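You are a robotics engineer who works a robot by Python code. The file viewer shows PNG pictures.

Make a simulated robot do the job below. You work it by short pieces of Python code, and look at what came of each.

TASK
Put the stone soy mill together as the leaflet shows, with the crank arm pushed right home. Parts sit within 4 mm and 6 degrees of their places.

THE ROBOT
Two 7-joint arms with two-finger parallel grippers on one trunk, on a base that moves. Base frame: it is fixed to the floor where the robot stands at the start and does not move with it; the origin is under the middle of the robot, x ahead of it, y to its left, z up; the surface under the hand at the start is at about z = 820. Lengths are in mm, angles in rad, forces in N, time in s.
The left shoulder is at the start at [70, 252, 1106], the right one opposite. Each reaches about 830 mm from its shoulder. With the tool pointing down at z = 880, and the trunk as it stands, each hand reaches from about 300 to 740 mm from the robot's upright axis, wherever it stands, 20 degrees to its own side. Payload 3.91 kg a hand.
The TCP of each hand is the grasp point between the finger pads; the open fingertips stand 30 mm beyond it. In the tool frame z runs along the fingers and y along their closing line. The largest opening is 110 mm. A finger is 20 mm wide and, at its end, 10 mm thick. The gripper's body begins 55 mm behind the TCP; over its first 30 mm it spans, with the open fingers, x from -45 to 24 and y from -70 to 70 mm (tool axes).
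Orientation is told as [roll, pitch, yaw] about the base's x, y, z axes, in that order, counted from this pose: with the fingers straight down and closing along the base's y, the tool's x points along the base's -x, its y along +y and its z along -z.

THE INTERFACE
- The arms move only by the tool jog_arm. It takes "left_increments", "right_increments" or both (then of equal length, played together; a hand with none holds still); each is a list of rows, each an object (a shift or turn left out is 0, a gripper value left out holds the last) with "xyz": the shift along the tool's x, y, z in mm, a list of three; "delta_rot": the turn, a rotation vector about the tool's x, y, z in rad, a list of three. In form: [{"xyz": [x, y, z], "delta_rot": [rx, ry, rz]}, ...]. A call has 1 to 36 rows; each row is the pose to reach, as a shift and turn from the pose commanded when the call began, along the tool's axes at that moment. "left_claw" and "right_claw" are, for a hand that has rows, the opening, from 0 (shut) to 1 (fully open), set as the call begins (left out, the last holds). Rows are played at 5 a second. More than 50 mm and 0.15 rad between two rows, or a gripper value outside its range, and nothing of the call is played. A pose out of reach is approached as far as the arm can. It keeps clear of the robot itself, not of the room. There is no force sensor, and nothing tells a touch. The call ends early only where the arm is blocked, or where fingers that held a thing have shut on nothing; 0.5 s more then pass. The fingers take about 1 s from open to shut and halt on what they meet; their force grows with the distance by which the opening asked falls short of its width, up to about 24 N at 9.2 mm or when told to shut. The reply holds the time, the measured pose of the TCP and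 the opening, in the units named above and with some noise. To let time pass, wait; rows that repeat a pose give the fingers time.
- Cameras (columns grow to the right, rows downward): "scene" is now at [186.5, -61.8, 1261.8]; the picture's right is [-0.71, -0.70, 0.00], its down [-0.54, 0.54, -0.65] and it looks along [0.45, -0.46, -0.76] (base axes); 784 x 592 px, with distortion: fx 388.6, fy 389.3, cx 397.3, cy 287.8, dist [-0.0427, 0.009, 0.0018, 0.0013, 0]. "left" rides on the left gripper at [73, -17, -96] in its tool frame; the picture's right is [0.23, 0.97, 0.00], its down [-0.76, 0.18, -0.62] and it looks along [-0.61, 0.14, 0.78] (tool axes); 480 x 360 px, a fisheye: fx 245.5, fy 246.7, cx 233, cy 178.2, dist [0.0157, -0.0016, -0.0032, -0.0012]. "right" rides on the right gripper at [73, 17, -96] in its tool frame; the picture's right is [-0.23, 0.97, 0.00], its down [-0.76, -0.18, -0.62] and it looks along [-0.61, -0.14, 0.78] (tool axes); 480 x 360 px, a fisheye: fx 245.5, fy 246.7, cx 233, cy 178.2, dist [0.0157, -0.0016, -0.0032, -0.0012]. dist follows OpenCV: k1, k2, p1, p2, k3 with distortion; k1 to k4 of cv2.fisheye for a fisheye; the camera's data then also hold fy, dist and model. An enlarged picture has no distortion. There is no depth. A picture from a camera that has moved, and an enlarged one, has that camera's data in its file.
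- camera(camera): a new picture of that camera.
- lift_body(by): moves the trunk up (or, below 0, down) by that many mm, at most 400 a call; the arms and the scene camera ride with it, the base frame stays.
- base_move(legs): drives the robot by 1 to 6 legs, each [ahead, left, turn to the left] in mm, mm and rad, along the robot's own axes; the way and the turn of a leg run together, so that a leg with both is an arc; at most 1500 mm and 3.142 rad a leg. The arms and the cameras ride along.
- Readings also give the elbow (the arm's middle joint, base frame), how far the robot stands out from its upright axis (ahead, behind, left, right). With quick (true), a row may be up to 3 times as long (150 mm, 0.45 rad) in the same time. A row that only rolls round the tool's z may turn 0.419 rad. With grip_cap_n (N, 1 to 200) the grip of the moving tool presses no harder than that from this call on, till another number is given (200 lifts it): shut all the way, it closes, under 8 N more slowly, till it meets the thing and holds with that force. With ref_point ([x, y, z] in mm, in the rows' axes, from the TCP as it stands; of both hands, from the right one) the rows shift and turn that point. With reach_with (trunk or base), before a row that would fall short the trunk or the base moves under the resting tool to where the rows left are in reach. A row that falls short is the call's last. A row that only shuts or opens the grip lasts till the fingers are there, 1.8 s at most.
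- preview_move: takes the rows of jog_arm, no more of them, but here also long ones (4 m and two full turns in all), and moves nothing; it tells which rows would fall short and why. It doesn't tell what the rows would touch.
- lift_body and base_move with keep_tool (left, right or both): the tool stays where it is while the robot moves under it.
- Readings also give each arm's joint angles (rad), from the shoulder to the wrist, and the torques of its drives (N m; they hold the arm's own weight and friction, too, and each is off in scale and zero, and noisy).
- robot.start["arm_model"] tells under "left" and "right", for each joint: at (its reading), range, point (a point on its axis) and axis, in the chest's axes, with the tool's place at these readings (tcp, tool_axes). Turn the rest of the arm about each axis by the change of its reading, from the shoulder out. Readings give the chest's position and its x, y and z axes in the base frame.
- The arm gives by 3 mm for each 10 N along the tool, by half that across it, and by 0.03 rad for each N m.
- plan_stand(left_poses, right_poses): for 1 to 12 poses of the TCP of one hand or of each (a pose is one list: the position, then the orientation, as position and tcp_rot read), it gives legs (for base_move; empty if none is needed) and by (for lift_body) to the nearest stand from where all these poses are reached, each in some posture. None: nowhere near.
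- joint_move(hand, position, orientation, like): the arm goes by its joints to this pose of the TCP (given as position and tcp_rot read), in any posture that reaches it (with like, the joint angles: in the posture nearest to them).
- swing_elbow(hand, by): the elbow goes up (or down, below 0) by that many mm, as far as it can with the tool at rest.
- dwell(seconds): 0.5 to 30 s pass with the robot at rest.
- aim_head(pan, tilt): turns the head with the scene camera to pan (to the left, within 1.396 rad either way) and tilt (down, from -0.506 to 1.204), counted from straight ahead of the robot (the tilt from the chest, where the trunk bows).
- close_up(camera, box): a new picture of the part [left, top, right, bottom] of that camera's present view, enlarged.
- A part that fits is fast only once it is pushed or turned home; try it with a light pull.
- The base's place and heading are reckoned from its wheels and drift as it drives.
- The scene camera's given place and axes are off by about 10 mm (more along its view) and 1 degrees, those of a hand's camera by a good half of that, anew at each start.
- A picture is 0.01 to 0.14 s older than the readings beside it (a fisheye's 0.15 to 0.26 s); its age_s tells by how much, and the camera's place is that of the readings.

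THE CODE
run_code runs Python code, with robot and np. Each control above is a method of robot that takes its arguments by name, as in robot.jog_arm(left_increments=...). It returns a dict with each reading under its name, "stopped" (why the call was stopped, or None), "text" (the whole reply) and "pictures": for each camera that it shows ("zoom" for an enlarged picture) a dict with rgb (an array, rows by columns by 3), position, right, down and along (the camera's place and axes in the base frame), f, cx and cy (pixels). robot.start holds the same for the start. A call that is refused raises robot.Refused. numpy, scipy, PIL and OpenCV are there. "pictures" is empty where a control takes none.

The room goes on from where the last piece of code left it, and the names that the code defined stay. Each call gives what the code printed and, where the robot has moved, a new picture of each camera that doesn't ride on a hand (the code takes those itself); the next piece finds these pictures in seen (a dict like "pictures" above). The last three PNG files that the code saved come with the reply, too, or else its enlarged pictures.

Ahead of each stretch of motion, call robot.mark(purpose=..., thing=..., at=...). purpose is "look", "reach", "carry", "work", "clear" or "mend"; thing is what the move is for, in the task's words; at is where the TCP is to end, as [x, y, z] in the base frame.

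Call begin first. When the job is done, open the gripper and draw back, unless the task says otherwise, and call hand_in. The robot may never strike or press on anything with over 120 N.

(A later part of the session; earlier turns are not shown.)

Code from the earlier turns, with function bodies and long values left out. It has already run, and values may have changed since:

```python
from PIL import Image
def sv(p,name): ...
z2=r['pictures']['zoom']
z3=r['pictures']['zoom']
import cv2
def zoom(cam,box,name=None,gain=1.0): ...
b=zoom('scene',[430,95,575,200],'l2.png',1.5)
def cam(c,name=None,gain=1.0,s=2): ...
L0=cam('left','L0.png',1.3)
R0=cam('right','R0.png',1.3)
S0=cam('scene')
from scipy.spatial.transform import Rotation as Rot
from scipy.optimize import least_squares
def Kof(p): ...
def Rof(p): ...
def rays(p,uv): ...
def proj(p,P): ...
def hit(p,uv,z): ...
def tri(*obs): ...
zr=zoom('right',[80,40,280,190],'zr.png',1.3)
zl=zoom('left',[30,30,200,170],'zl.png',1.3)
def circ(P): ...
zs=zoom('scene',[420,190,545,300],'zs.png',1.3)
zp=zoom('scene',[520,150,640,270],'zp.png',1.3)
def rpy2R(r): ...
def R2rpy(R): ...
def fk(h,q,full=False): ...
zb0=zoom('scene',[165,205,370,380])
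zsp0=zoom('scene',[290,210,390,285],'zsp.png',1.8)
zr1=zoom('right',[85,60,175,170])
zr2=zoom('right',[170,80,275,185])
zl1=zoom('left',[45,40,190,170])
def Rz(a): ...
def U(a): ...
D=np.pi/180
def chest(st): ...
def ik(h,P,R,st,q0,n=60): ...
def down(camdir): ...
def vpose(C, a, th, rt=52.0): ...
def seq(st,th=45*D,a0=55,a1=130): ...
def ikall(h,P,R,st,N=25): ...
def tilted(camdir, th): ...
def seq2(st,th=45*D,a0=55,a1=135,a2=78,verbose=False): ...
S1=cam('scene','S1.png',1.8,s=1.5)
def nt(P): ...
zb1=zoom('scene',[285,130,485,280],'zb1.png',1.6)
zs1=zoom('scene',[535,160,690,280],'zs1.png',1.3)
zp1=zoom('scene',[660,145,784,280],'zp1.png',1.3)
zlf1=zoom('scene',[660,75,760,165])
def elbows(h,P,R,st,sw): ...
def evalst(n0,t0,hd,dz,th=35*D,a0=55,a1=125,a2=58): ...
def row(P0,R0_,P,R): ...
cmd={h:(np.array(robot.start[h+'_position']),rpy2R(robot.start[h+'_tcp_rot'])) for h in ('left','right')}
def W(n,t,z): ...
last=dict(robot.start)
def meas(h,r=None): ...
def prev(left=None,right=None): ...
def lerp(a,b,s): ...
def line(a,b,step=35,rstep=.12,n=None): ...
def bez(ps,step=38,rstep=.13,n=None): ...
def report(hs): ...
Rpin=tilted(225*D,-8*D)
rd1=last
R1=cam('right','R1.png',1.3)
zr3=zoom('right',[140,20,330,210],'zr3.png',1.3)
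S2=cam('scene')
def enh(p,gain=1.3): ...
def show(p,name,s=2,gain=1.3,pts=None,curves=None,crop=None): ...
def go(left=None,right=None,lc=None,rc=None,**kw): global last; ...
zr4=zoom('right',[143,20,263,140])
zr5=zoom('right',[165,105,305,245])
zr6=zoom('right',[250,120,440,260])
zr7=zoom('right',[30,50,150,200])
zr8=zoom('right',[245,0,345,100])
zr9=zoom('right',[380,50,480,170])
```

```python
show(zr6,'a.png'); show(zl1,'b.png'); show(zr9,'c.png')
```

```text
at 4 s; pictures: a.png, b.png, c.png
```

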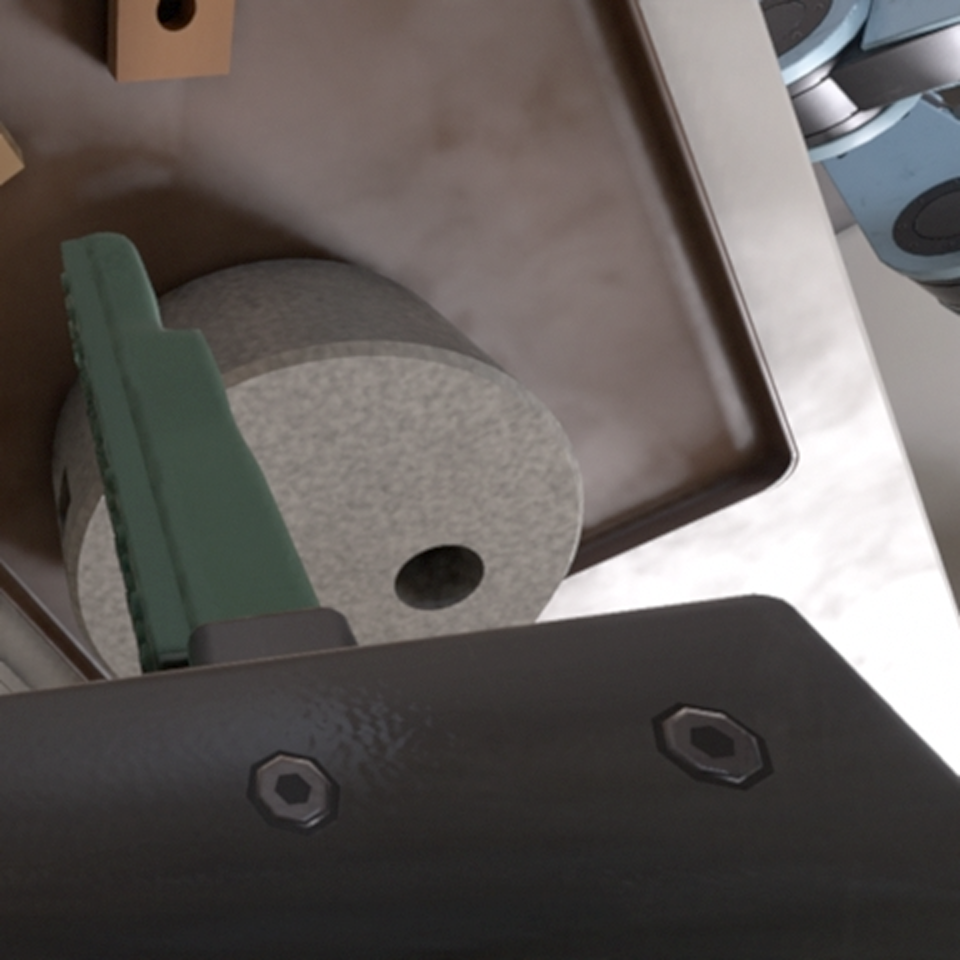

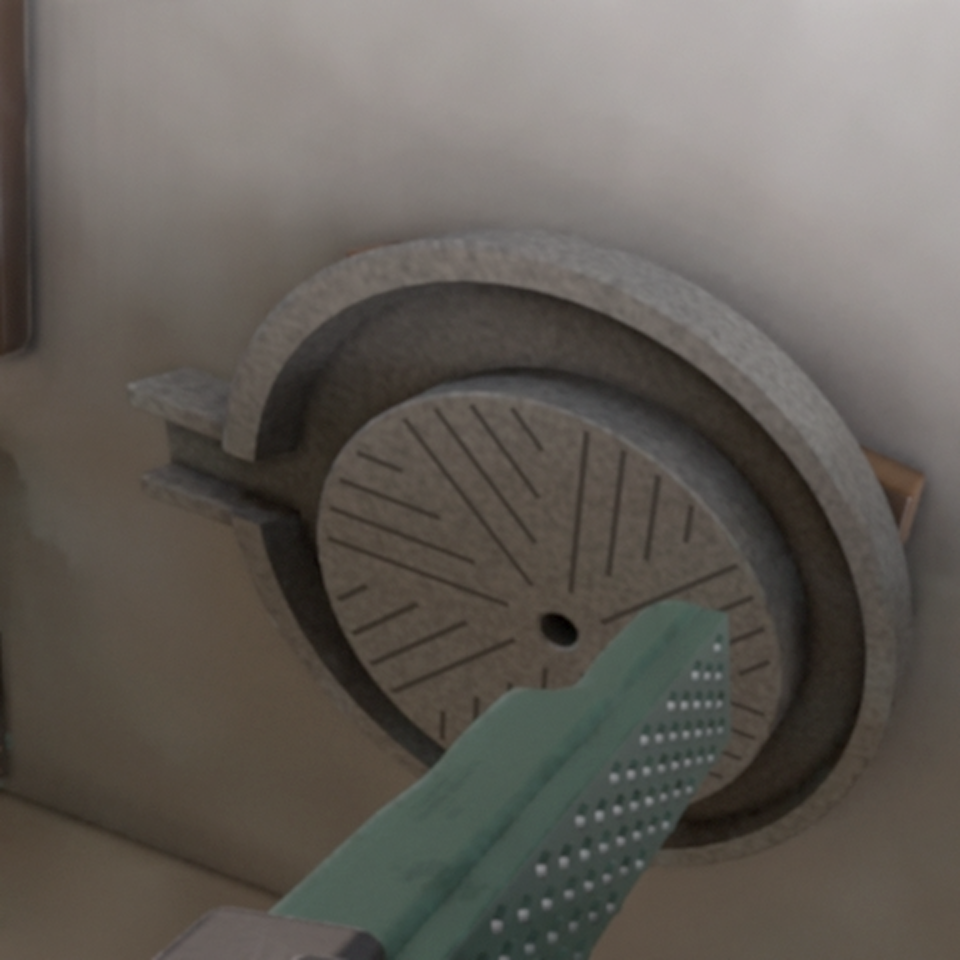

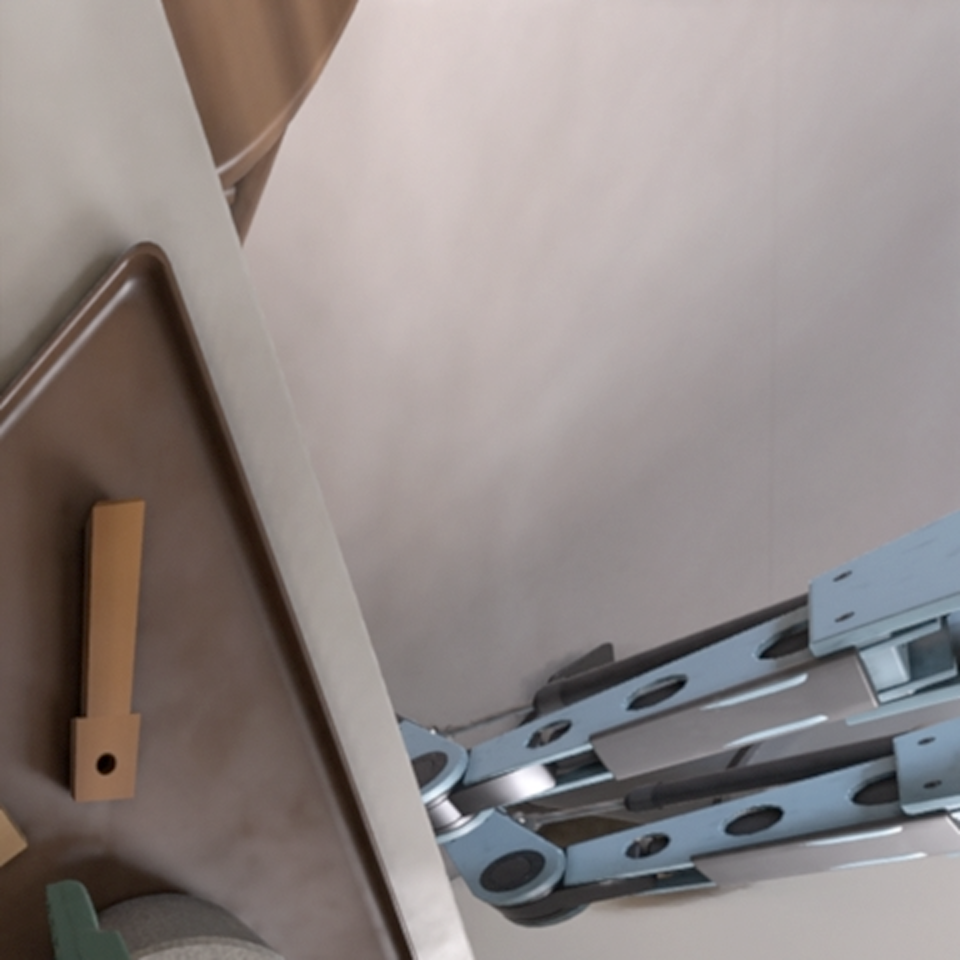

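```python
X={}; PRI={}; OBS=[]
def par(n,v,s=None):
    X[n]=np.atleast_1d(np.array(v,float)).copy()
    if s is not None: PRI[n]=(X[n].copy(),np.ones(len(X[n]))*np.array(s,float))
par('cam_scene',np.zeros(6),[7,7,12,.014,.014,.014]); par('cam_left',np.zeros(6),[4,4,7,.008,.008,.008]); par('cam_right',np.zeros(6),[4,4,7,.008,.008,.008])
for c_ in ('scene','left','right'): par('f_'+c_,0,.002)
def reg(p,c,view,stand=None):
    p['_c']=c; p['_v']='v_'+view; p['_R']=Rof(p); p['_s']=stand
    if p['_v'] not in X: par(p['_v'],np.zeros(6),[.3,.3,.3,.001,.001,.001])
    return p
def rv(w): return cv2.Rodrigues(np.array(w,float))[0]
def standT(s,x):  # odometry frame at that stand -> first frame
    if s is None: return np.eye(3),np.zeros(3)
    e=x[s]; R=rv([0,0,e[2]]); return R,np.array([e[0],e[1],0])
def pose(p,x):
    c=x['cam_'+p['_c']]; v=x[p['_v']]; R=p['_R']
    o=p['position']+R@(c[:3]+v[:3]); R=R@rv(c[3:]+v[3:]); Rs,ts=standT(p['_s'],x)
    return Rs@o+ts,Rs@R
def fix(p,x=None):
    x=x or X; o,R=pose(p,x); q=dict(p); k=1+x['f_'+p['_c']][0]
    q.update(position=o,right=R[:,0],down=R[:,1],along=R[:,2],f=p['f']*k)
    if 'fy' in p: q['fy']=p['fy']*k
    return q
def pj(p,P,x):
    if p.get('model'): return proj(fix(p,x),P)
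    o,R=pose(p,x); c=(np.array(P).reshape(-1,3)-o)@R
    return c[:,:2]/c[:,2:]*p['f']*(1+x['f_'+p['_c']][0])+[p['cx'],p['cy']]
def ob(p,fn,uv,s=1,sig=1.0,tag=''):
    uv=(np.array(uv,float)+.5)/s-.5
    OBS.append((tag,lambda x:((pj(p,fn(x),x)-uv)/sig).ravel()))
def obtool(p,TP,fn,uv,s=1,sig=1.0,tag='finger'):  # point given in the tool frame
    uv=(np.array(uv,float)+.5)/s-.5
    OBS.append((tag,lambda x:((pjt(p,fn(x),x)-uv)/sig).ravel()))
MOUNT={}
for h,p,r in (('right',R1,rd1),('left',L0,robot.start)):
    P,R=meas(h,r); MOUNT[h]=(R.T@(p['position']-P),R.T@Rof(p)); print(h,MOUNT[h][0],MOUNT[h][1].T.ravel())
P,R=meas('right',robot.start); print(R.T@(R0['position']-P),(R.T@Rof(R0)).T.ravel())
def pjt(p,P,x):
    o,R=MOUNT[p['_c']]; c=x['cam_'+p['_c']]; o=o+R@c[:3]; R=R@rv(c[3:]); c=(np.array(P).reshape(-1,3)-o)@R
    return c[:,:2]/c[:,2:]*p['f']*(1+x['f_'+p['_c']][0])+[p['cx'],p['cy']]
def solve(names=None,obs=None,show_=()):
    names=names or list(X); obs=obs or OBS; ix=np.cumsum([0]+[len(X[n]) for n in names])
    def un(v):
        x=dict(X); x.update({n:v[ix[i]:ix[i+1]] for i,n in enumerate(names)}); return x
    def f(v):
        x=un(v); r=np.concatenate([g(x) for t,g in obs]); r=np.sign(r)*np.sqrt(8*(np.sqrt(1+r*r/4)-1))
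        return np.concatenate([r]+[(x[n]-PRI[n][0])/PRI[n][1] for n in names if n in PRI])
    s=least_squares(f,np.concatenate([X[n] for n in names]),x_scale='jac',max_nfev=25,ftol=1e-6)
    X.update(un(s.x)); sd=np.sqrt(np.abs(np.diag(np.linalg.pinv(s.jac.T@s.jac))))
    tg={}
    for t,g in obs: tg.setdefault(t,[]).extend(g(X))
    print({t:(len(v),round(float(np.sqrt(np.mean(np.square(v)))),2)) for t,v in tg.items()})
    for i,n in enumerate(names):
        if n in show_ or (show_==() and not n.startswith('v_')): print(n,np.array2string(X[n],precision=4 if n.startswith(('cam','f_','st')) else 2),'+-',np.array2string(sd[ix[i]:ix[i+1]],precision=3))
for p in (S0,z2,z3,zs,zp,zb0,zsp0): reg(p,'scene','S0')
lb=b if isinstance(b,dict) else None
if lb is not None: reg(lb,'scene','S0')
for p in (S1,zb1,zs1,zp1,zlf1): reg(p,'scene','S1')
for p in (R0,zr,zr1,zr2): reg(p,'right','R0')
for p in (R1,zr3,zr4,zr5,zr6,zr7,zr8,zr9): reg(p,'right','R1')
for p in (L0,zl,zl1): reg(p,'left','L0')
par('zt',822); par('blk',[370,-655,70,105,45,25]); par('pin',[380,-635,870]); par('hnd',[360,-680,930]); par('crk',[310,-595,50]); par('crkd',[18,20,16,11,22,110])
par('mill',[573,-183,890,-104]); par('grv',[17,72]); par('feed',[395,-432,890]); par('lf1',[440,-810,830]); par('lf2',[470,-810,880]); par('lf3',[500,-720,870]); par('lf4',[500,-720,880])
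par('fing',[10,0.3,30],[1.0,.7,.5])
def BK(u,v,w): return lambda x:np.r_[x['blk'][:2],x['zt'][0]+w*x['blk'][5]]+U(x['blk'][2]*D)*u*x['blk'][3]/2+U((x['blk'][2]-90)*D)*v*x['blk'][4]/2
def crkloc(k,v,w,x):
    d=x['crkd']; u,hw={'o':(d[0],d[2]),'i':(-d[1],d[2]),'j':(-d[1],d[3]),'t':(-d[5],d[3]),'h':(0,0)}[k]
    return np.array([u,-v*hw,w*d[4]])
def CK(k,v,w): return lambda x:np.r_[x['crk'][:2],x['zt'][0]]+rv([0,0,x['crk'][2]*D])@crkloc(k,v,w,x)
def PT(n): return lambda x:x[n][:3]
def GR(k,e): return lambda x:x['mill'][:3]+U((x['mill'][3]+45*k)*D)*x['grv'][e]
def FG(sx,sy,op): return lambda x:np.array([sx*x['fing'][0],sy*(op/2+x['fing'][1]),x['fing'][2]])
def many(p,L,s,tag,sig=1.0):
    for fn,uv in L: ob(p,fn,uv,s,sig,tag)
many(zr4,[(BK(-1,-1,1),(402,112)),(BK(1,-1,1),(863,759)),(BK(1,1,1),(629,934)),(BK(-1,-1,0),(432,130)),(PT('pin'),(632,752)),(PT('hnd'),(227,459))],2,'zr4')
many(zr1,[(BK(-1,-1,1),(278,595)),(BK(1,-1,1),(714,645)),(BK(1,1,1),(731,809)),(BK(-1,-1,0),(315,563)),(BK(1,-1,0),(736,613)),(BK(1,1,0),(750,772)),(PT('pin'),(594,757)),(PT('hnd'),(246,864)),
  (CK('o',1,1),(689,521)),(CK('i',1,1),(545,423)),(CK('o',-1,0),(767,404)),(CK('i',-1,0),(629,301)),(CK('h',0,1),(653,432)),(CK('t',1,1),(240,187)),(CK('t',-1,1),(271,110)),(CK('t',-1,0),(315,97))],2,'zr1')
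many(zp,[(BK(1,1,1),(136,286)),(BK(1,-1,1),(226,366)),(BK(-1,-1,1),(464,284)),(BK(1,1,0),(123,328)),(BK(1,-1,0),(210,409)),(BK(-1,-1,0),(444,327)),(PT('pin'),(257,257)),(PT('hnd'),(449,59)),
  (CK('o',1,1),(298,422)),(CK('o',-1,1),(306,484)),(CK('i',1,1),(413,434)),(CK('o',-1,0),(289,525)),(CK('i',-1,0),(406,537)),(CK('h',0,1),(354.5,457)),(CK('t',1,1),(645,465)),(CK('t',-1,1),(661,508)),(CK('t',-1,0),(633,548))],1,'zp',1.3)
many(zp1,[(BK(1,1,1),(187,221)),(BK(1,-1,1),(257,322)),(BK(-1,-1,1),(553,300)),(BK(1,-1,0),(221,360)),(BK(-1,-1,0),(509,339)),(PT('pin'),(332,221)),(PT('hnd'),(642,57)),
  (CK('o',1,1),(316,395)),(CK('o',-1,1),(308,456)),(CK('i',1,1),(440,435)),(CK('i',-1,1),(437,498)),(CK('o',-1,0),(269,493)),(CK('i',-1,0),(393,534)),(CK('h',0,1),(368,442.5)),(PT('lf1'),(471,64))],1,'zp1',1.3)
many(zr8,[(CK('o',1,1),(291,873)),(CK('o',-1,1),(486,858)),(CK('i',1,1),(296,594)),(CK('i',-1,1),(508,576)),(CK('j',1,1),(331,591)),(CK('j',-1,1),(473,579)),(CK('i',1,0),(278,594)),(CK('h',0,1),(394,746))],2,'zr8')
many(zr9,[(CK('t',-1,1),(145,501)),(CK('t',1,1),(106,503))],2,'zr9',1.5)
many(zr7,[(PT('lf1'),(496,271)),(PT('lf2'),(315,449)),(PT('lf3'),(849,855)),(PT('lf4'),(803,906))],2,'zr7')
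many(lb,[(PT('lf1'),(736,397)),(PT('lf2'),(698,248)),(PT('lf3'),(420,354)),(PT('lf4'),(415,301))],1,'lb',1.3)
many(zr,[(PT('lf1'),(143,770)),(PT('feed'),(777,613.5))],2,'zr'); many(zr6,[(PT('feed'),(439,577))],2,'zr6'); many(zs,[(PT('feed'),(379,293))],1,'zs',1.3); many(zs1,[(PT('feed'),(370,297))],1,'zs',1.3)
def grooves(p,d,s,tag,sig=1.2):
    for k,(i,o) in d.items():
        if i: ob(p,GR(k,0),i,s,sig,tag)
        if o: ob(p,GR(k,1),o,s,sig,tag)
grooves(zb1,{0:((402,204),(556,177.5)),1:((387,182),(465,93)),2:((351,174),(318,75)),3:((318,185),(189,130)),4:((306,209),(146,237)),5:((322,233),(230,336)),6:((358,240),(397,359)),7:((392,229),(534,288))},1,'zb1')
grooves(z3,{0:((389,200),(514,147)),1:((372,184),(421,98)),2:((339,185),(294,112)),3:((313,201),(189,183)),4:((306,224),(167,281)),5:((325,240),(261,348)),6:((358,240),(411,329)),7:((384,222),(515,241))},1,'z3')
grooves(zl1,{0:((507,605),(329,539)),1:((514,640),(393,691)),7:((531,585),(405,420)),6:((571,592),(586,432)),5:((604,622),(738,567))},2,'zl1')
obtool(zr5,None,FG(1,-1,39.4),(215,284),2,1.5); obtool(zr5,None,FG(-1,-1,39.4),(283,463),2,1.5); obtool(zr5,None,FG(1,1,39.4),(686,184),2,1.5)
obtool(zr,None,FG(1,-1,110),(389,712),2,1.5); obtool(zr,None,FG(-1,-1,110),(444,806),2,1.5); obtool(zl1,None,FG(1,-1,110),(727,614),2,1.5)
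solve()
```

```text
right [ 73.07   15.082 -96.884] [-0.229  0.973 -0.001 -0.761 -0.18  -0.623 -0.606 -0.142  0.782]
left [ 72.938 -16.554 -95.173] [ 0.225  0.974  0.    -0.764  0.176 -0.621 -0.605  0.14   0.784]
[ 71.985  18.672 -96.272] [-0.227  0.974  0.    -0.762 -0.178 -0.623 -0.606 -0.141  0.783]
{'zr4': (12, 0.6), 'zr1': (32, 0.47), 'zp': (34, 0.58), 'zp1': (30, 0.71), 'zr8': (16, 0.28), 'zr9': (4, 2.13), 'zr7': (8, 0.46), 'lb': (8, 0.88), 'zr': (4, 0.61), 'zr6': (2, 0.1), 'zs': (4, 0.12), 'zb1': (32, 2.17), 'z3': (32, 1.9), 'zl1': (20, 1.37), 'finger': (12, 0.5)}
cam_scene [-5.4709 -3.3688 -5.5178  0.0044  0.0064 -0.002 ] +- [1.25  1.447 2.038 0.002 0.002 0.002]
cam_left [ 2.8733  2.9463 -5.1523 -0.0047 -0.0014  0.0017] +- [1.105 1.378 3.054 0.006 0.005 0.004]
cam_right [ 2.8231 -4.3424  8.9479  0.011  -0.0098 -0.0057] +- [0.328 0.455 1.341 0.002 0.002 0.002]
f_scene [0.0005] +- [0.002]
f_left [-0.0003] +- [0.002]
f_right [-0.0006] +- [0.002]
zt [822.25] +- [1.263]
blk [ 367.33 -658.85   69.72  109.84   49.9    19.9 ] +- [0.654 0.603 0.165 0.327 0.296 0.26 ]
pin [ 377.25 -632.39  863.03] +- [0.647 0.569 1.29 ]
hnd [ 357.43 -685.13  926.65] +- [0.652 0.551 1.263]
crk [ 308.19 -588.29   36.46] +- [0.642 0.55  0.189]
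crkd [17.02 21.08 15.    9.96 19.35 95.45] +- [0.221 0.21  0.112 0.152 0.244 0.324]
mill [ 574.32 -181.13  896.5  -103.54] +- [3.561 1.793 4.117 0.156]
grv [16.79 72.38] +- [0.21 0.66]
feed [ 388.76 -432.17  887.46] +- [0.673 0.688 1.336]
lf1 [ 432.09 -807.55  830.68] +- [0.998 1.378 1.705]
lf2 [ 464.57 -803.28  879.7 ] +- [1.101 1.335 1.67 ]
lf3 [ 503.59 -681.39  871.47] +- [0.943 0.838 1.475]
lf4 [ 511.   -683.38  887.62] +- [0.955 0.822 1.45 ]
fing [ 9.59  0.31 29.96] +- [0.191 0.257 0.494]
at 4 s; pictures: none, as the robot has not moved
```

```python
MOUNT['right']=(np.array([73,17,-96.]),MOUNT['right'][1]); MOUNT['left']=(np.array([73,-17,-96.]),MOUNT['left'][1])
VS=[.8,.8,.8,.001,.001,.001]
for n in X:
    if n.startswith('v_'): PRI[n]=(np.zeros(6),np.array(VS))
def reg(p,c,view,stand=None):
    p['_c']=c; p['_v']='v_'+view; p['_R']=Rof(p); p['_s']=stand
    if p['_v'] not in X: par(p['_v'],np.zeros(6),VS)
    return p
par('grv',[17,72,0,0])
def GR(k,e): return lambda x:x['mill'][:3]+U((x['mill'][3]+45*k)*D)*x['grv'][e]+U((x['mill'][3]+45*k+90)*D)*x['grv'][2]
par('grv',[17,72,0])
solve(show_=('cam_scene','cam_right','cam_left','zt','blk','pin','hnd','mill','grv','feed','fing','v_R0','v_R1','v_S0','v_S1','crk','crkd'))
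q=fix(zr4)
zb_=X['zt'][0]+X['blk'][5]
print('pin dia',np.linalg.norm(hit(q,(591/2,752/2),X['pin'][2]-1)-hit(q,(673/2,750/2),X['pin'][2]-1)),'blockhole',np.linalg.norm(hit(q,(599/2,718/2),zb_)-hit(q,(685/2,718/2),zb_)))
q=fix(zb1); print('mill hole',np.linalg.norm(hit(q,(336,209),X['mill'][2])-hit(q,(374,209),X['mill'][2])),np.linalg.norm(hit(q,(331,209),X['mill'][2])-hit(q,(379,209),X['mill'][2])))
q=fix(zr8); print('crank hole',np.linalg.norm(hit(q,(358/2,748/2),842)-hit(q,(430/2,744/2),842)))
```

```text
{'zr4': (12, 0.58), 'zr1': (32, 0.46), 'zp': (34, 0.58), 'zp1': (30, 0.69), 'zr8': (16, 0.25), 'zr9': (4, 2.12), 'zr7': (8, 0.46), 'lb': (8, 0.86), 'zr': (4, 0.51), 'zr6': (2, 0.11), 'zs': (4, 0.08), 'zb1': (32, 2.16), 'z3': (32, 1.9), 'zl1': (20, 1.36), 'finger': (12, 0.49)}
cam_scene [-4.6671 -4.4435 -6.2136  0.0034  0.0053 -0.0035] +- [1.739 1.645 2.286 0.002 0.002 0.003]
cam_left [ 3.8362  2.4316 -4.7855 -0.0052 -0.0037 -0.0012] +- [1.167 1.407 3.202 0.007 0.005 0.005]
cam_right [ 0.3714 -3.469   7.9985  0.0112 -0.0055 -0.0061] +- [0.41  0.509 1.396 0.003 0.003 0.003]
v_S0 [-0.18 -0.    0.31  0.    0.    0.  ] +- [0.673 0.673 0.66  0.001 0.001 0.001]
v_S1 [ 0.12 -0.06 -0.34 -0.   -0.   -0.  ] +- [0.672 0.675 0.66  0.001 0.001 0.001]
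v_R0 [-0.16  0.49 -0.38 -0.   -0.   -0.  ] +- [0.687 0.681 0.721 0.001 0.001 0.001]
v_R1 [ 0.34 -0.42  0.71  0.    0.    0.  ] +- [0.75  0.709 0.702 0.001 0.001 0.001]
zt [822.68] +- [1.58]
blk [ 368.23 -659.74   69.84  109.9    49.93   19.91] +- [0.993 0.986 0.192 0.405 0.315 0.264]
pin [ 378.14 -633.33  863.43] +- [0.973 0.916 1.561]
hnd [ 358.52 -686.32  927.05] +- [0.981 0.938 1.496]
crk [ 308.88 -589.29   36.59] +- [0.927 0.86  0.212]
crkd [17.04 21.11 15.01  9.97 19.4  95.56] +- [0.224 0.214 0.116 0.153 0.248 0.389]
mill [ 574.36 -181.22  897.17 -103.44] +- [4.01  2.148 4.634 0.184]
grv [    16.79     72.39 -41617.56] +- [0.235 0.801 0.   ]
feed [ 389.24 -432.8   888.09] +- [0.953 0.897 1.579]
fing [ 9.64  0.36 30.  ] +- [0.195 0.264 0.495]
pin dia 12.506746616904618 blockhole 14.049504105537098
mill hole 13.180175081793891 16.64864236044106
crank hole 10.709246455364474
at 4 s; pictures: none, as the robot has not moved
```

```python
OBS[:]=[o for o in OBS if o[0] not in ('zb1','z3','zl1','zr9')]
par('grv',[17,72,0])
grooves(zb1,{0:((402,204),(556,177.5)),1:((387,182),(465,93)),2:((351,174),(318,75)),3:((318,185),(189,130)),4:((306,209),(146,237)),5:((322,233),(230,336)),6:((358,240),(397,359)),7:((392,229),(534,288))},1,'zb1')
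grooves(z3,{0:((389,200),(514,147)),1:((372,184),(421,98)),2:((339,185),(294,112)),3:((313,201),(189,183)),4:((306,224),(167,281)),5:((325,240),(261,348)),6:((358,240),(411,329)),7:((384,222),(515,241))},1,'z3')
grooves(zl1,{0:((507,605),(329,539)),1:((514,640),(393,691)),7:((531,585),(405,420)),6:((571,592),(586,432)),5:((604,622),(738,567))},2,'zl1')
Rpin=down(225*D)
go(right=bez([cmd['right'],(np.array([378.1,-633.3,950.]),Rpin),(np.array([378.1,-633.3,904.]),Rpin)]))
rd2=last
R2=reg(cam('right'),'right','R2'); za=reg(zoom('right',[165,60,305,200]),'right','R2'); zb_2=reg(zoom('right',[100,0,400,250]),'right','R2')
zc=reg(zoom('scene',[660,110,784,240]),'scene','S3')
show(za,'a.png'); show(zb_2,'b.png'); show(zc,'c.png',1)
```

```text
t 5.1 stopped None chest [52.5, 0.5, 1117.8]
right [ 381.5 -635.7  903.8] dP [ 3.4 -2.4 -0.2] dR [-0.004  0.001 -0.004] open 39.4
   q [0.794, 1.742, -0.504, 1.578, 1.733, -1.358, -0.859] tau [5.62, 17.43, 7.76, -0.79, -0.22, 0.1, 0.14] elbow nt [ 279. -521. 1156.]
at 5 s; pictures: scene, a.png, b.png, c.png
```

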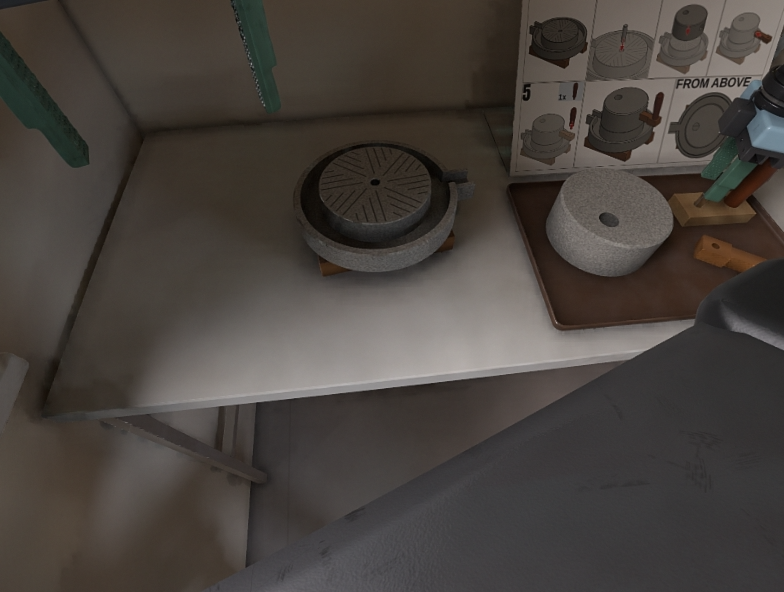

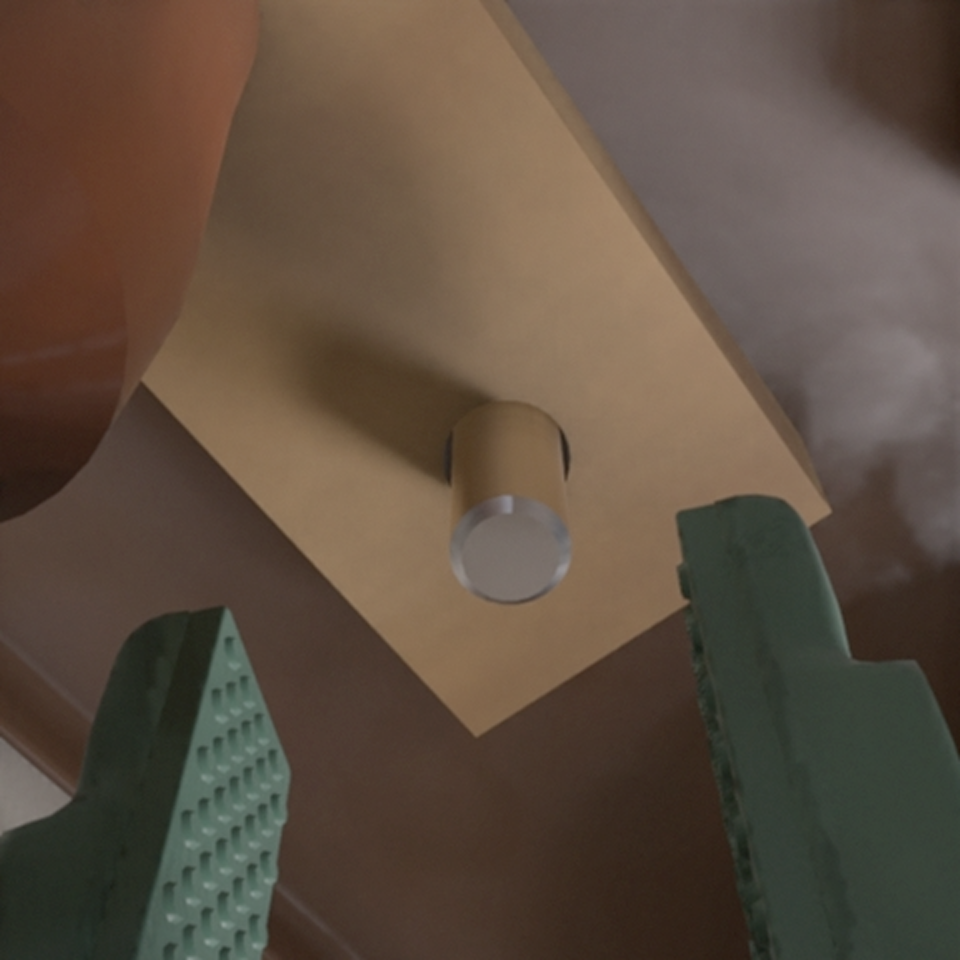

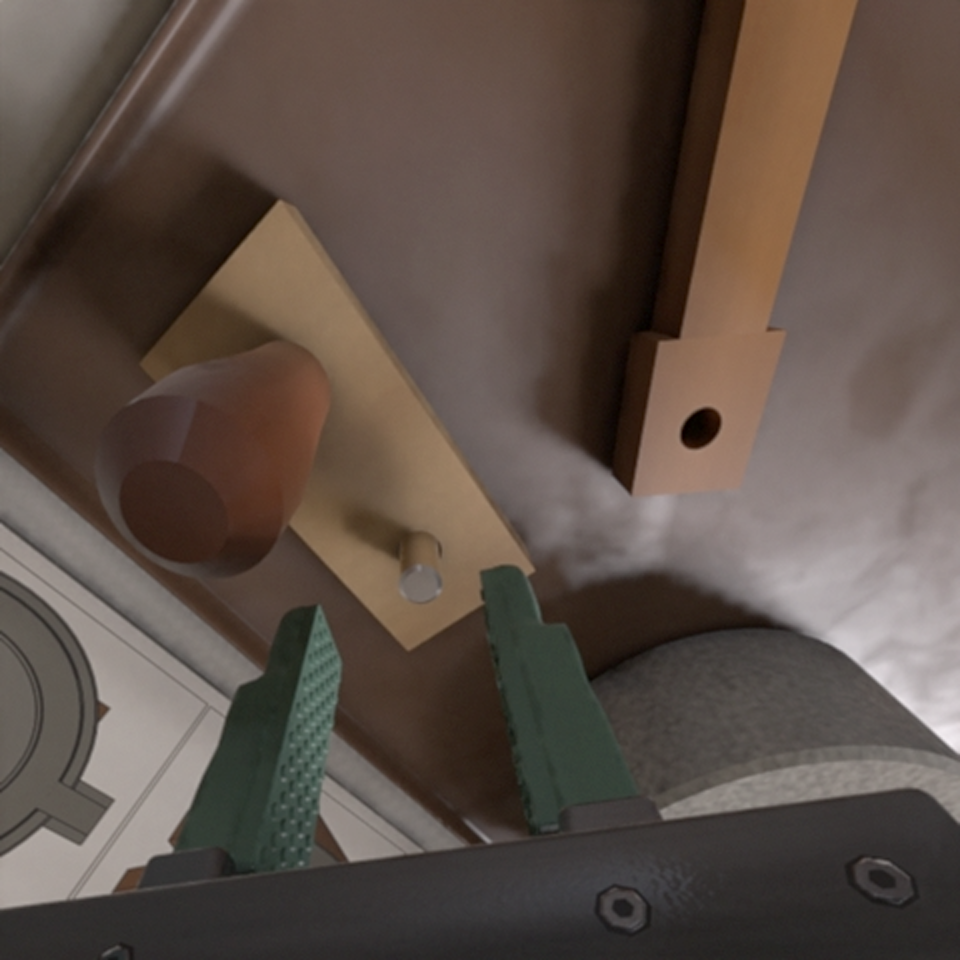

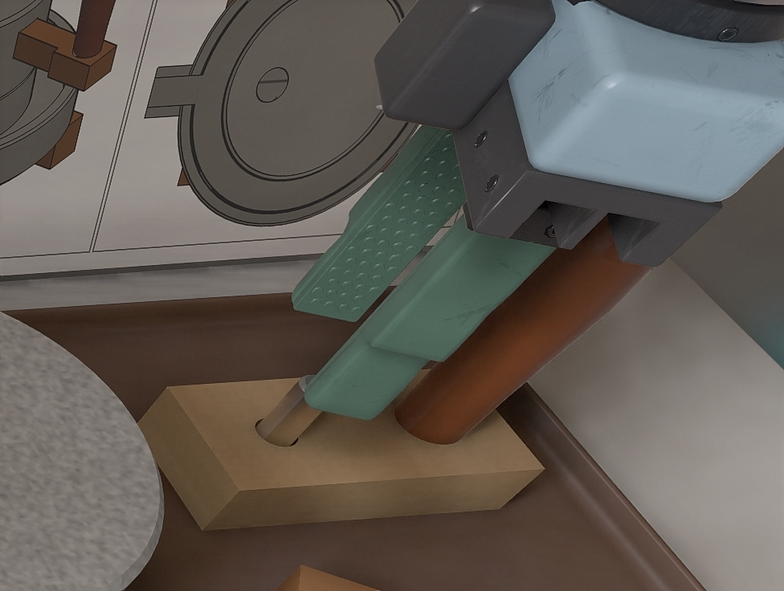

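```python
many(za,[(BK(1,-1,1),(832,511)),(BK(1,1,1),(477,738)),(PT('pin'),(510,556.5))],2,'za')
many(zb_2,[(BK(-1,-1,1),(280,199)),(BK(-1,1,1),(138,363)),(BK(1,1,1),(409,651)),(BK(1,-1,1),(536,572)),(PT('hnd'),(173,511)),(CK('o',1,1),(632,496)),(CK('o',-1,1),(742,489)),(CK('i',1,1),(659,340)),(CK('i',-1,1),(787,329)),(CK('i',1,0),(632,335)),(CK('h',0,1),(701,428)),(PT('lf3'),(115,801)),(PT('lf4'),(81,845))],2,'zb_2')
# fingertip corners seen by the scene camera, tied to the hand camera's view of the same moment
def toolpose(p,x=None):
    x=x or X; o,R=pose(p,x); mo,mR=MOUNT[p['_c']]; c=x['cam_'+p['_c']]; mo=mo+mR@c[:3]; mR=mR@rv(c[3:])
    Rt=R@mR.T; return o-Rt@mo,Rt
def ONTOOL(p,fn): 
    def f(x):
        P,R=toolpose(p,x); return P+R@fn(x)
    return f
many(zc,[(BK(1,1,1),(168,386)),(BK(1,-1,1),(240,491)),(BK(-1,-1,1),(545,467)),(BK(1,-1,0),(203,530)),(BK(-1,-1,0),(500,508)),(ONTOOL(za,FG(-1,-1,39.4)),(295,311)),(ONTOOL(za,FG(1,-1,39.4)),(357,322))],1,'zc',1.3)
import time; t_=time.time()
solve(show_=('cam_scene','cam_right','cam_left','zt','blk','pin','hnd','mill','grv','feed','fing','v_R0','v_R1','v_R2','crk','crkd')); print(time.time()-t_)
for p in (R0,R1,R2): P,R=toolpose(p); print(P,R2rpy(R))
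print('pin in tool',R.T@(X['pin']-P),'world diff',X['pin']-P)
```

```text
{'zr4': (12, 0.67), 'zr1': (32, 0.44), 'zp': (34, 0.59), 'zp1': (30, 0.7), 'zr8': (16, 0.27), 'zr7': (8, 0.47), 'lb': (8, 0.94), 'zr': (4, 0.5), 'zr6': (2, 0.11), 'zs': (4, 0.06), 'finger': (12, 0.96), 'zb1': (32, 0.43), 'z3': (32, 0.53), 'zl1': (20, 0.33), 'za': (6, 0.45), 'zb_2': (26, 0.68), 'zc': (14, 1.77)}
cam_scene [-5.3072 -5.4359 -9.173   0.0023  0.0067 -0.0021] +- [1.632 1.542 2.045 0.002 0.002 0.002]
cam_left [ 4.2352  3.1038 -7.4884 -0.0045 -0.0029 -0.0004] +- [1.114 1.404 3.04  0.007 0.005 0.005]
cam_right [ 0.293  -2.7107  3.8402  0.0117 -0.0048 -0.0043] +- [0.38  0.483 0.709 0.002 0.002 0.003]
v_R0 [-0.54  0.33 -0.1  -0.   -0.   -0.  ] +- [0.662 0.652 0.712 0.001 0.001 0.001]
v_R1 [ 0.81 -1.37  2.06  0.   -0.    0.  ] +- [0.546 0.536 0.555 0.001 0.001 0.001]
zt [824.26] +- [0.871]
blk [ 366.43 -660.05   69.71  110.07   49.95   19.86] +- [0.62  0.683 0.169 0.335 0.233 0.221]
pin [ 376.43 -633.55  865.05] +- [0.606 0.623 0.869]
hnd [ 356.65 -686.54  928.78] +- [0.632 0.672 0.861]
crk [ 307.09 -589.33   36.56] +- [0.612 0.633 0.204]
crkd [17.08 21.12 15.05 10.04 19.43 95.8 ] +- [0.211 0.199 0.105 0.154 0.23  0.349]
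mill [ 572.51 -180.57  900.16 -101.18] +- [3.89  2.037 4.339 0.231]
grv [16.67 72.14 -2.73] +- [0.218 0.783 0.167]
feed [ 387.95 -432.67  889.86] +- [0.71  0.767 0.944]
fing [ 9.75  0.94 30.05] +- [0.162 0.173 0.494]
v_R2 [-0.3   1.46 -1.33 -0.    0.   -0.  ] +- [0.582 0.587 0.572 0.001 0.001 0.001]
3.5438449382781982
[ 278.772 -412.986 1165.448] [-0.002 -0.     0.003]
[ 370.168 -616.4    999.356] [-0.001  0.139  0.785]
[ 381.585 -634.736  906.609] [-0.002  0.004  0.785]
pin in tool [ 2.651  4.563 41.555] world diff [ -5.15    1.181 -41.554]
at 5 s; pictures: none, as the robot has not moved
```

```python
for t,g in OBS:
    if t in('zc','finger'): print(t,g(X))
pts=np.vstack([pj(zc,ONTOOL(za,FG(sx,sy,39.4))(X),X) for sx in(-1,1) for sy in (-1,1)])
show(zc,'a.png',4,1.5,pts=pts,crop=[260,250,460,440])
Xs={k:v.copy() for k,v in X.items()}
solve(obs=OBS[:-2],show_=('cam_scene','cam_right','zt','pin','mill','fing','v_R0','v_R1','v_R2'))
for p in (R0,R1,R2): P,R=toolpose(p); print(P,R2rpy(R))
print('pin in tool',R.T@(X['pin']-P),'world diff',X['pin']-P)
print([g(X) for t,g in OBS[-2:]])
```

```text
finger [ 0.164 -0.797]
finger [-0.298 -1.827]
finger [-0.128 -0.081]
finger [ 1.995 -0.243]
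finger [1.652 0.497]
finger [0.026 0.02 ]
zc [0.053 1.147]
zc [0.211 0.04 ]
zc [0.028 1.657]
zc [0.099 0.582]
zc [-0.214  0.8  ]
zc [-0.351 -5.06 ]
zc [ 0.015 -3.598]
{'zr4': (12, 0.65), 'zr1': (32, 0.44), 'zp': (34, 0.58), 'zp1': (30, 0.71), 'zr8': (16, 0.28), 'zr7': (8, 0.47), 'lb': (8, 0.91), 'zr': (4, 0.43), 'zr6': (2, 0.16), 'zs': (4, 0.1), 'finger': (12, 0.5), 'zb1': (32, 0.43), 'z3': (32, 0.53), 'zl1': (20, 0.35), 'za': (6, 0.3), 'zb_2': (26, 0.56), 'zc': (10, 0.37)}
cam_scene [-5.6572 -3.938  -6.1126  0.0021  0.0059 -0.0029] +- [1.645 1.573 2.222 0.002 0.002 0.002]
cam_right [ 0.1711 -3.1767  7.4546  0.0128 -0.0042 -0.005 ] +- [0.374 0.486 1.353 0.002 0.002 0.003]
v_R0 [-0.1   0.07 -0.19  0.   -0.    0.  ] +- [0.679 0.659 0.713 0.001 0.001 0.001]
v_R1 [ 0.56 -1.21  2.07  0.   -0.    0.  ] +- [0.553 0.538 0.555 0.001 0.001 0.001]
zt [820.81] +- [1.329]
pin [ 377.85 -633.18  861.7 ] +- [0.795 0.634 1.325]
mill [ 574.24 -180.29  895.98 -101.11] +- [3.969 2.033 4.513 0.232]
fing [ 9.66  0.42 29.99] +- [0.193 0.261 0.494]
v_R2 [-0.69  1.24 -1.72 -0.    0.   -0.  ] +- [0.592 0.593 0.579 0.001 0.001 0.001]
[ 278.605 -412.467 1165.345] [-0.001 -0.     0.003]
[ 370.427 -616.539  999.446] [-0.001  0.138  0.785]
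[ 381.437 -635.3    906.772] [-0.002  0.004  0.785]
pin in tool [ 0.863  4.136 45.064] world diff [ -3.585   2.12  -45.07 ]
[array([  9.923, -10.356]), array([10.248, -8.924])]
at 5 s; pictures: a.png
```

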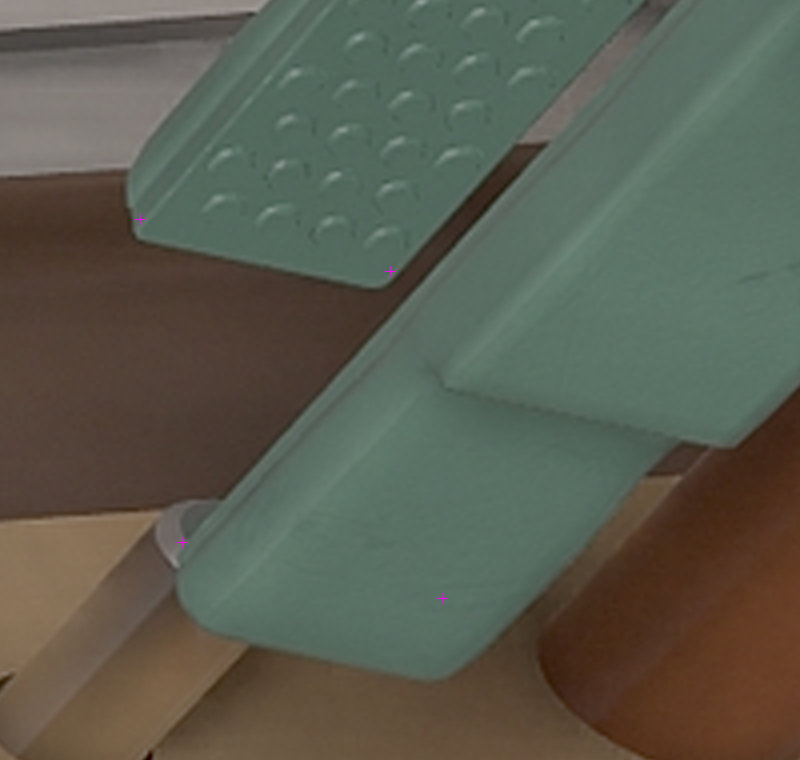

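```python
sc_f=OBS[-2:]
OBS[:]=[o for o in OBS[:-2] if o[0]!='finger']
par('fing',[10,0.5,30,1],[.5,2,.5,.05])
def FG(sx,sy,op): return lambda x:np.array([sx*x['fing'][0],sy*(op/2*x['fing'][3]+x['fing'][1]),x['fing'][2]])
obtool(zr5,None,FG(1,-1,39.4),(215,284),2,1.5); obtool(zr5,None,FG(-1,-1,39.4),(283,463),2,1.5); obtool(zr5,None,FG(1,1,39.4),(686,184),2,1.5)
obtool(zr,None,FG(1,-1,110),(389,712),2,1.5); obtool(zr,None,FG(-1,-1,110),(444,806),2,1.5); obtool(zl1,None,FG(1,-1,110),(727,614),2,1.5)
many(zc,[(ONTOOL(za,FG(-1,-1,39.4)),(294,309.5)),(ONTOOL(za,FG(1,-1,39.4)),(355.5,321.5))],1,'zcf',1.3)
solve(show_=('cam_scene','cam_right','zt','pin','mill','fing','v_R0','v_R1','v_R2','f_right','f_scene'))
for p in (R0,R1,R2): P,R=toolpose(p); print(P,R2rpy(R))
print('pin in tool',R.T@(X['pin']-P),'world diff',X['pin']-P)
def fkw(h,r):
    P,T=fk(h,r[h+'_joint angles']); cR=np.array(r['chest axes']).T; return cR@P+r['chest position']
for p,r in ((R0,robot.start),(R1,rd1),(R2,rd2)):
    P,R=meas('right',r); print('reading',P,'from cam',p['position']-R@MOUNT['right'][0],'fk',fkw('right',r))
```

```text
{'zr4': (12, 0.67), 'zr1': (32, 0.43), 'zp': (34, 0.59), 'zp1': (30, 0.72), 'zr8': (16, 0.28), 'zr7': (8, 0.49), 'lb': (8, 0.91), 'zr': (4, 0.52), 'zr6': (2, 0.13), 'zs': (4, 0.04), 'zb1': (32, 0.43), 'z3': (32, 0.53), 'zl1': (20, 0.36), 'za': (6, 0.41), 'zb_2': (26, 0.65), 'zc': (10, 0.68), 'finger': (12, 0.74), 'zcf': (4, 2.2)}
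cam_scene [-5.5227 -5.6265 -9.8395  0.0025  0.007  -0.0018] +- [1.631 1.539 2.046 0.002 0.002 0.002]
cam_right [ 0.3151 -2.6308  3.0832  0.0113 -0.0056 -0.0041] +- [0.383 0.485 0.724 0.002 0.002 0.003]
f_scene [0.0007] +- [0.002]
f_right [0.0005] +- [0.002]
v_R0 [-0.45  0.39 -0.06 -0.   -0.   -0.  ] +- [0.663 0.652 0.712 0.001 0.001 0.001]
v_R1 [ 0.75 -1.47  1.98  0.   -0.    0.  ] +- [0.546 0.537 0.556 0.001 0.001 0.001]
zt [824.64] +- [0.87]
pin [ 376.28 -633.9   865.49] +- [0.607 0.632 0.87 ]
mill [ 571.33 -180.08  901.94 -101.2 ] +- [3.893 2.036 4.361 0.231]
fing [ 9.78  0.33 30.07  1.03] +- [0.159 0.308 0.494 0.012]
v_R2 [-0.43  1.41 -1.4  -0.    0.   -0.  ] +- [0.584 0.587 0.573 0.001 0.001 0.001]
[ 278.868 -412.904 1165.457] [-0.002 -0.001  0.003]
[ 370.087 -616.524  999.371] [-0.001  0.139  0.785]
[ 381.584 -634.894  906.635] [-0.002  0.004  0.785]
pin in tool [ 2.894  4.539 41.144] world diff [ -5.304   0.993 -41.143]
reading [ 277.7 -414.1 1164.9] from cam [ 278.713 -412.427 1165.173] fk [ 278.192 -414.791 1164.882]
reading [ 369.3 -615.6 1001. ] from cam [ 370.692 -616.918 1001.887] fk [ 369.812 -615.825 1000.986]
reading [ 381.5 -635.7  903.8] from cam [ 381.344 -634.822  904.716] fk [ 380.918 -635.35   905.336]
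at 5 s; pictures: none, as the robot has not moved
```

```python
r=robot.close_up(camera='right',box=[165,60,305,200]); print({k:v for k,v in r.items() if k!='pictures'})
za2=r['pictures']['zoom']; print({k:v for k,v in za2.items() if k!='rgb'}); print(za['position'])
zc2=zoom('scene',[660,110,784,240])
show(za2,'a.png'); show(zc2,'b.png',4,1.5,crop=[260,250,460,440])
```

```text
{'stopped': None, 'text': '3.08 times; it has an f, cx and cy of its own', '3.08 times; it has an f, cx and cy of its own': ''}
{'position': array([ 317.6, -673.8, 1000.9]), 'right': array([-0.525,  0.851, -0.002]), 'down': array([0.667, 0.413, 0.62 ]), 'along': array([ 0.528,  0.324, -0.785]), 'f': 756.6, 'cx': 232.4, 'cy': 407.4, 'age_s': 0.214}
[ 317.6 -673.8 1000.9]
at 5 s; pictures: a.png, b.png
```

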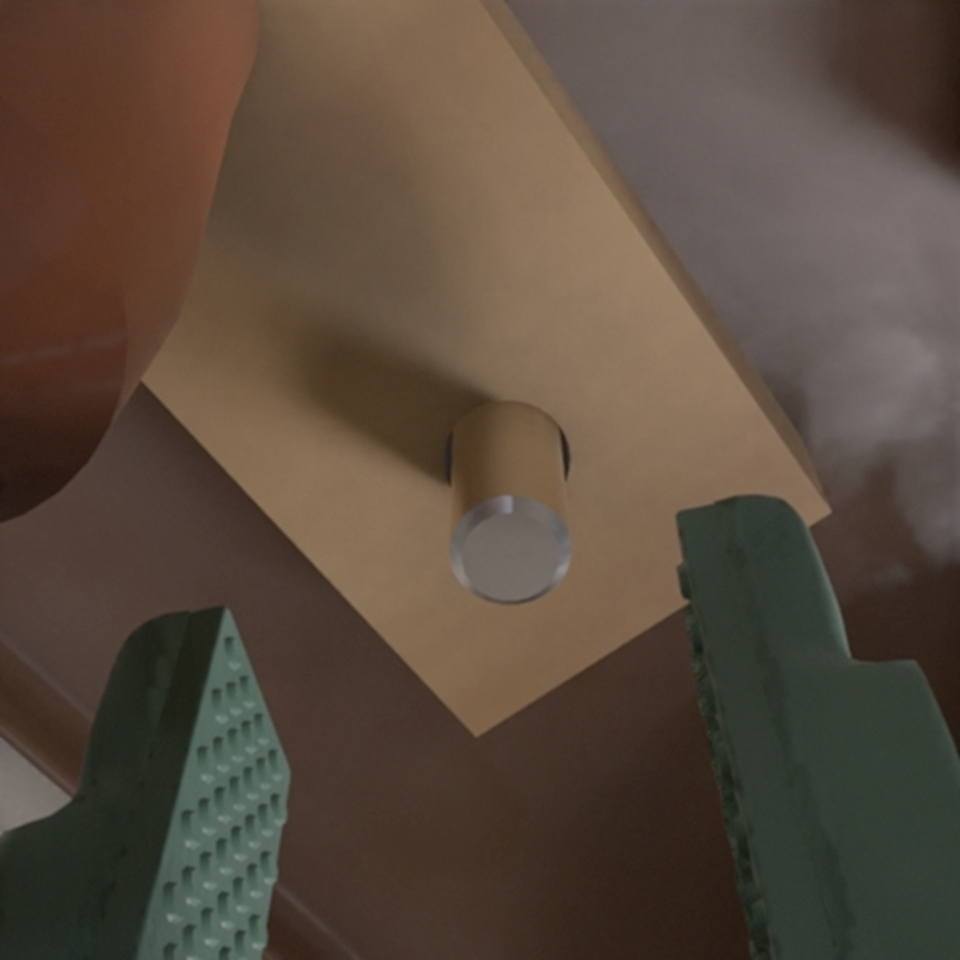

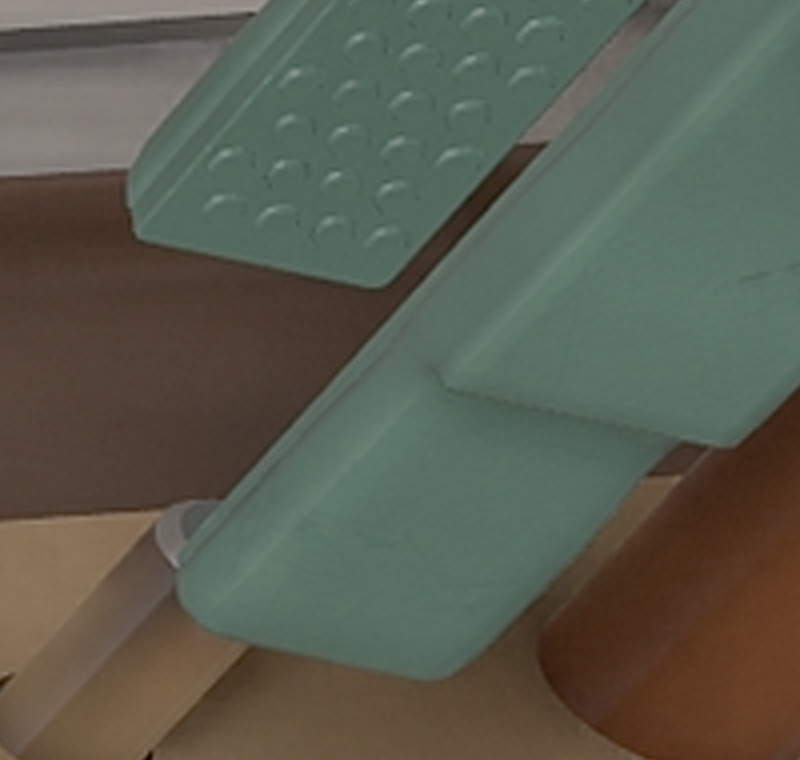

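```python
def bez(ps,step=38,rstep=.13,n=None):
    def f(s):
        q=list(ps)
        while len(q)>1: q=[lerp(q[i],q[i+1],s) for i in range(len(q)-1)]
        return q[0]
    for k in ([n] if n else range(3,80)):
        u=np.arange(k+1)/k; ss=.35*(1-(1-u)**3)+.65*(3*u**2-2*u**3)
        L=[f(s) for s in ss]
        if n or all(np.linalg.norm(L[i+1][0]-L[i][0])<=step and Rot.from_matrix(L[i][1].T@L[i+1][1]).magnitude()<=rstep for i in range(k)): return L[1:]
cmd['right']=(np.array([381.4,-635.2,904.7]),Rpin)
G=np.array([377.0,-633.5,877.8])
go(right=bez([cmd['right'],(G+[0,0,15],Rpin),(G,Rpin)],n=4))
go(right=[cmd['right']],rc=0.0)
rd3=last
zd=reg(zoom('right',[165,60,305,200]),'right','R3'); zd2=reg(zoom('right',[100,0,400,250]),'right','R3'); ze=reg(zoom('scene',[660,130,784,240]),'scene','S4')
show(zd,'a.png'); show(zd2,'b.png'); show(ze,'c.png',1)
```

```text
t 6.4 stopped None chest [52.3, 0.7, 1117.8]
right [ 375.3 -635.   877.4] dP [-1.7 -1.5 -0.4] dR [-0.004  0.001 -0.004] open 39.4
   q [0.78, 1.74, -0.571, 1.595, 1.728, -1.276, -0.85] tau [5.26, 16.41, 7.52, -1.01, -0.24, -0.02, 0.17] elbow nt [ 278. -520. 1152.]
t 7.1 stopped None chest [52.3, 0.7, 1117.8]
right [ 375.3 -635.   877.3] dP [-1.7 -1.5 -0.5] dR [-0.004  0.001 -0.004] open 10.9
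   q [0.78, 1.74, -0.571, 1.595, 1.728, -1.276, -0.85] tau [6.07, 17.16, 7.25, -0.98, -0.15, 0.0, 0.09] elbow nt [ 278. -520. 1152.]
at 7 s; pictures: scene, a.png, b.png, c.png
```

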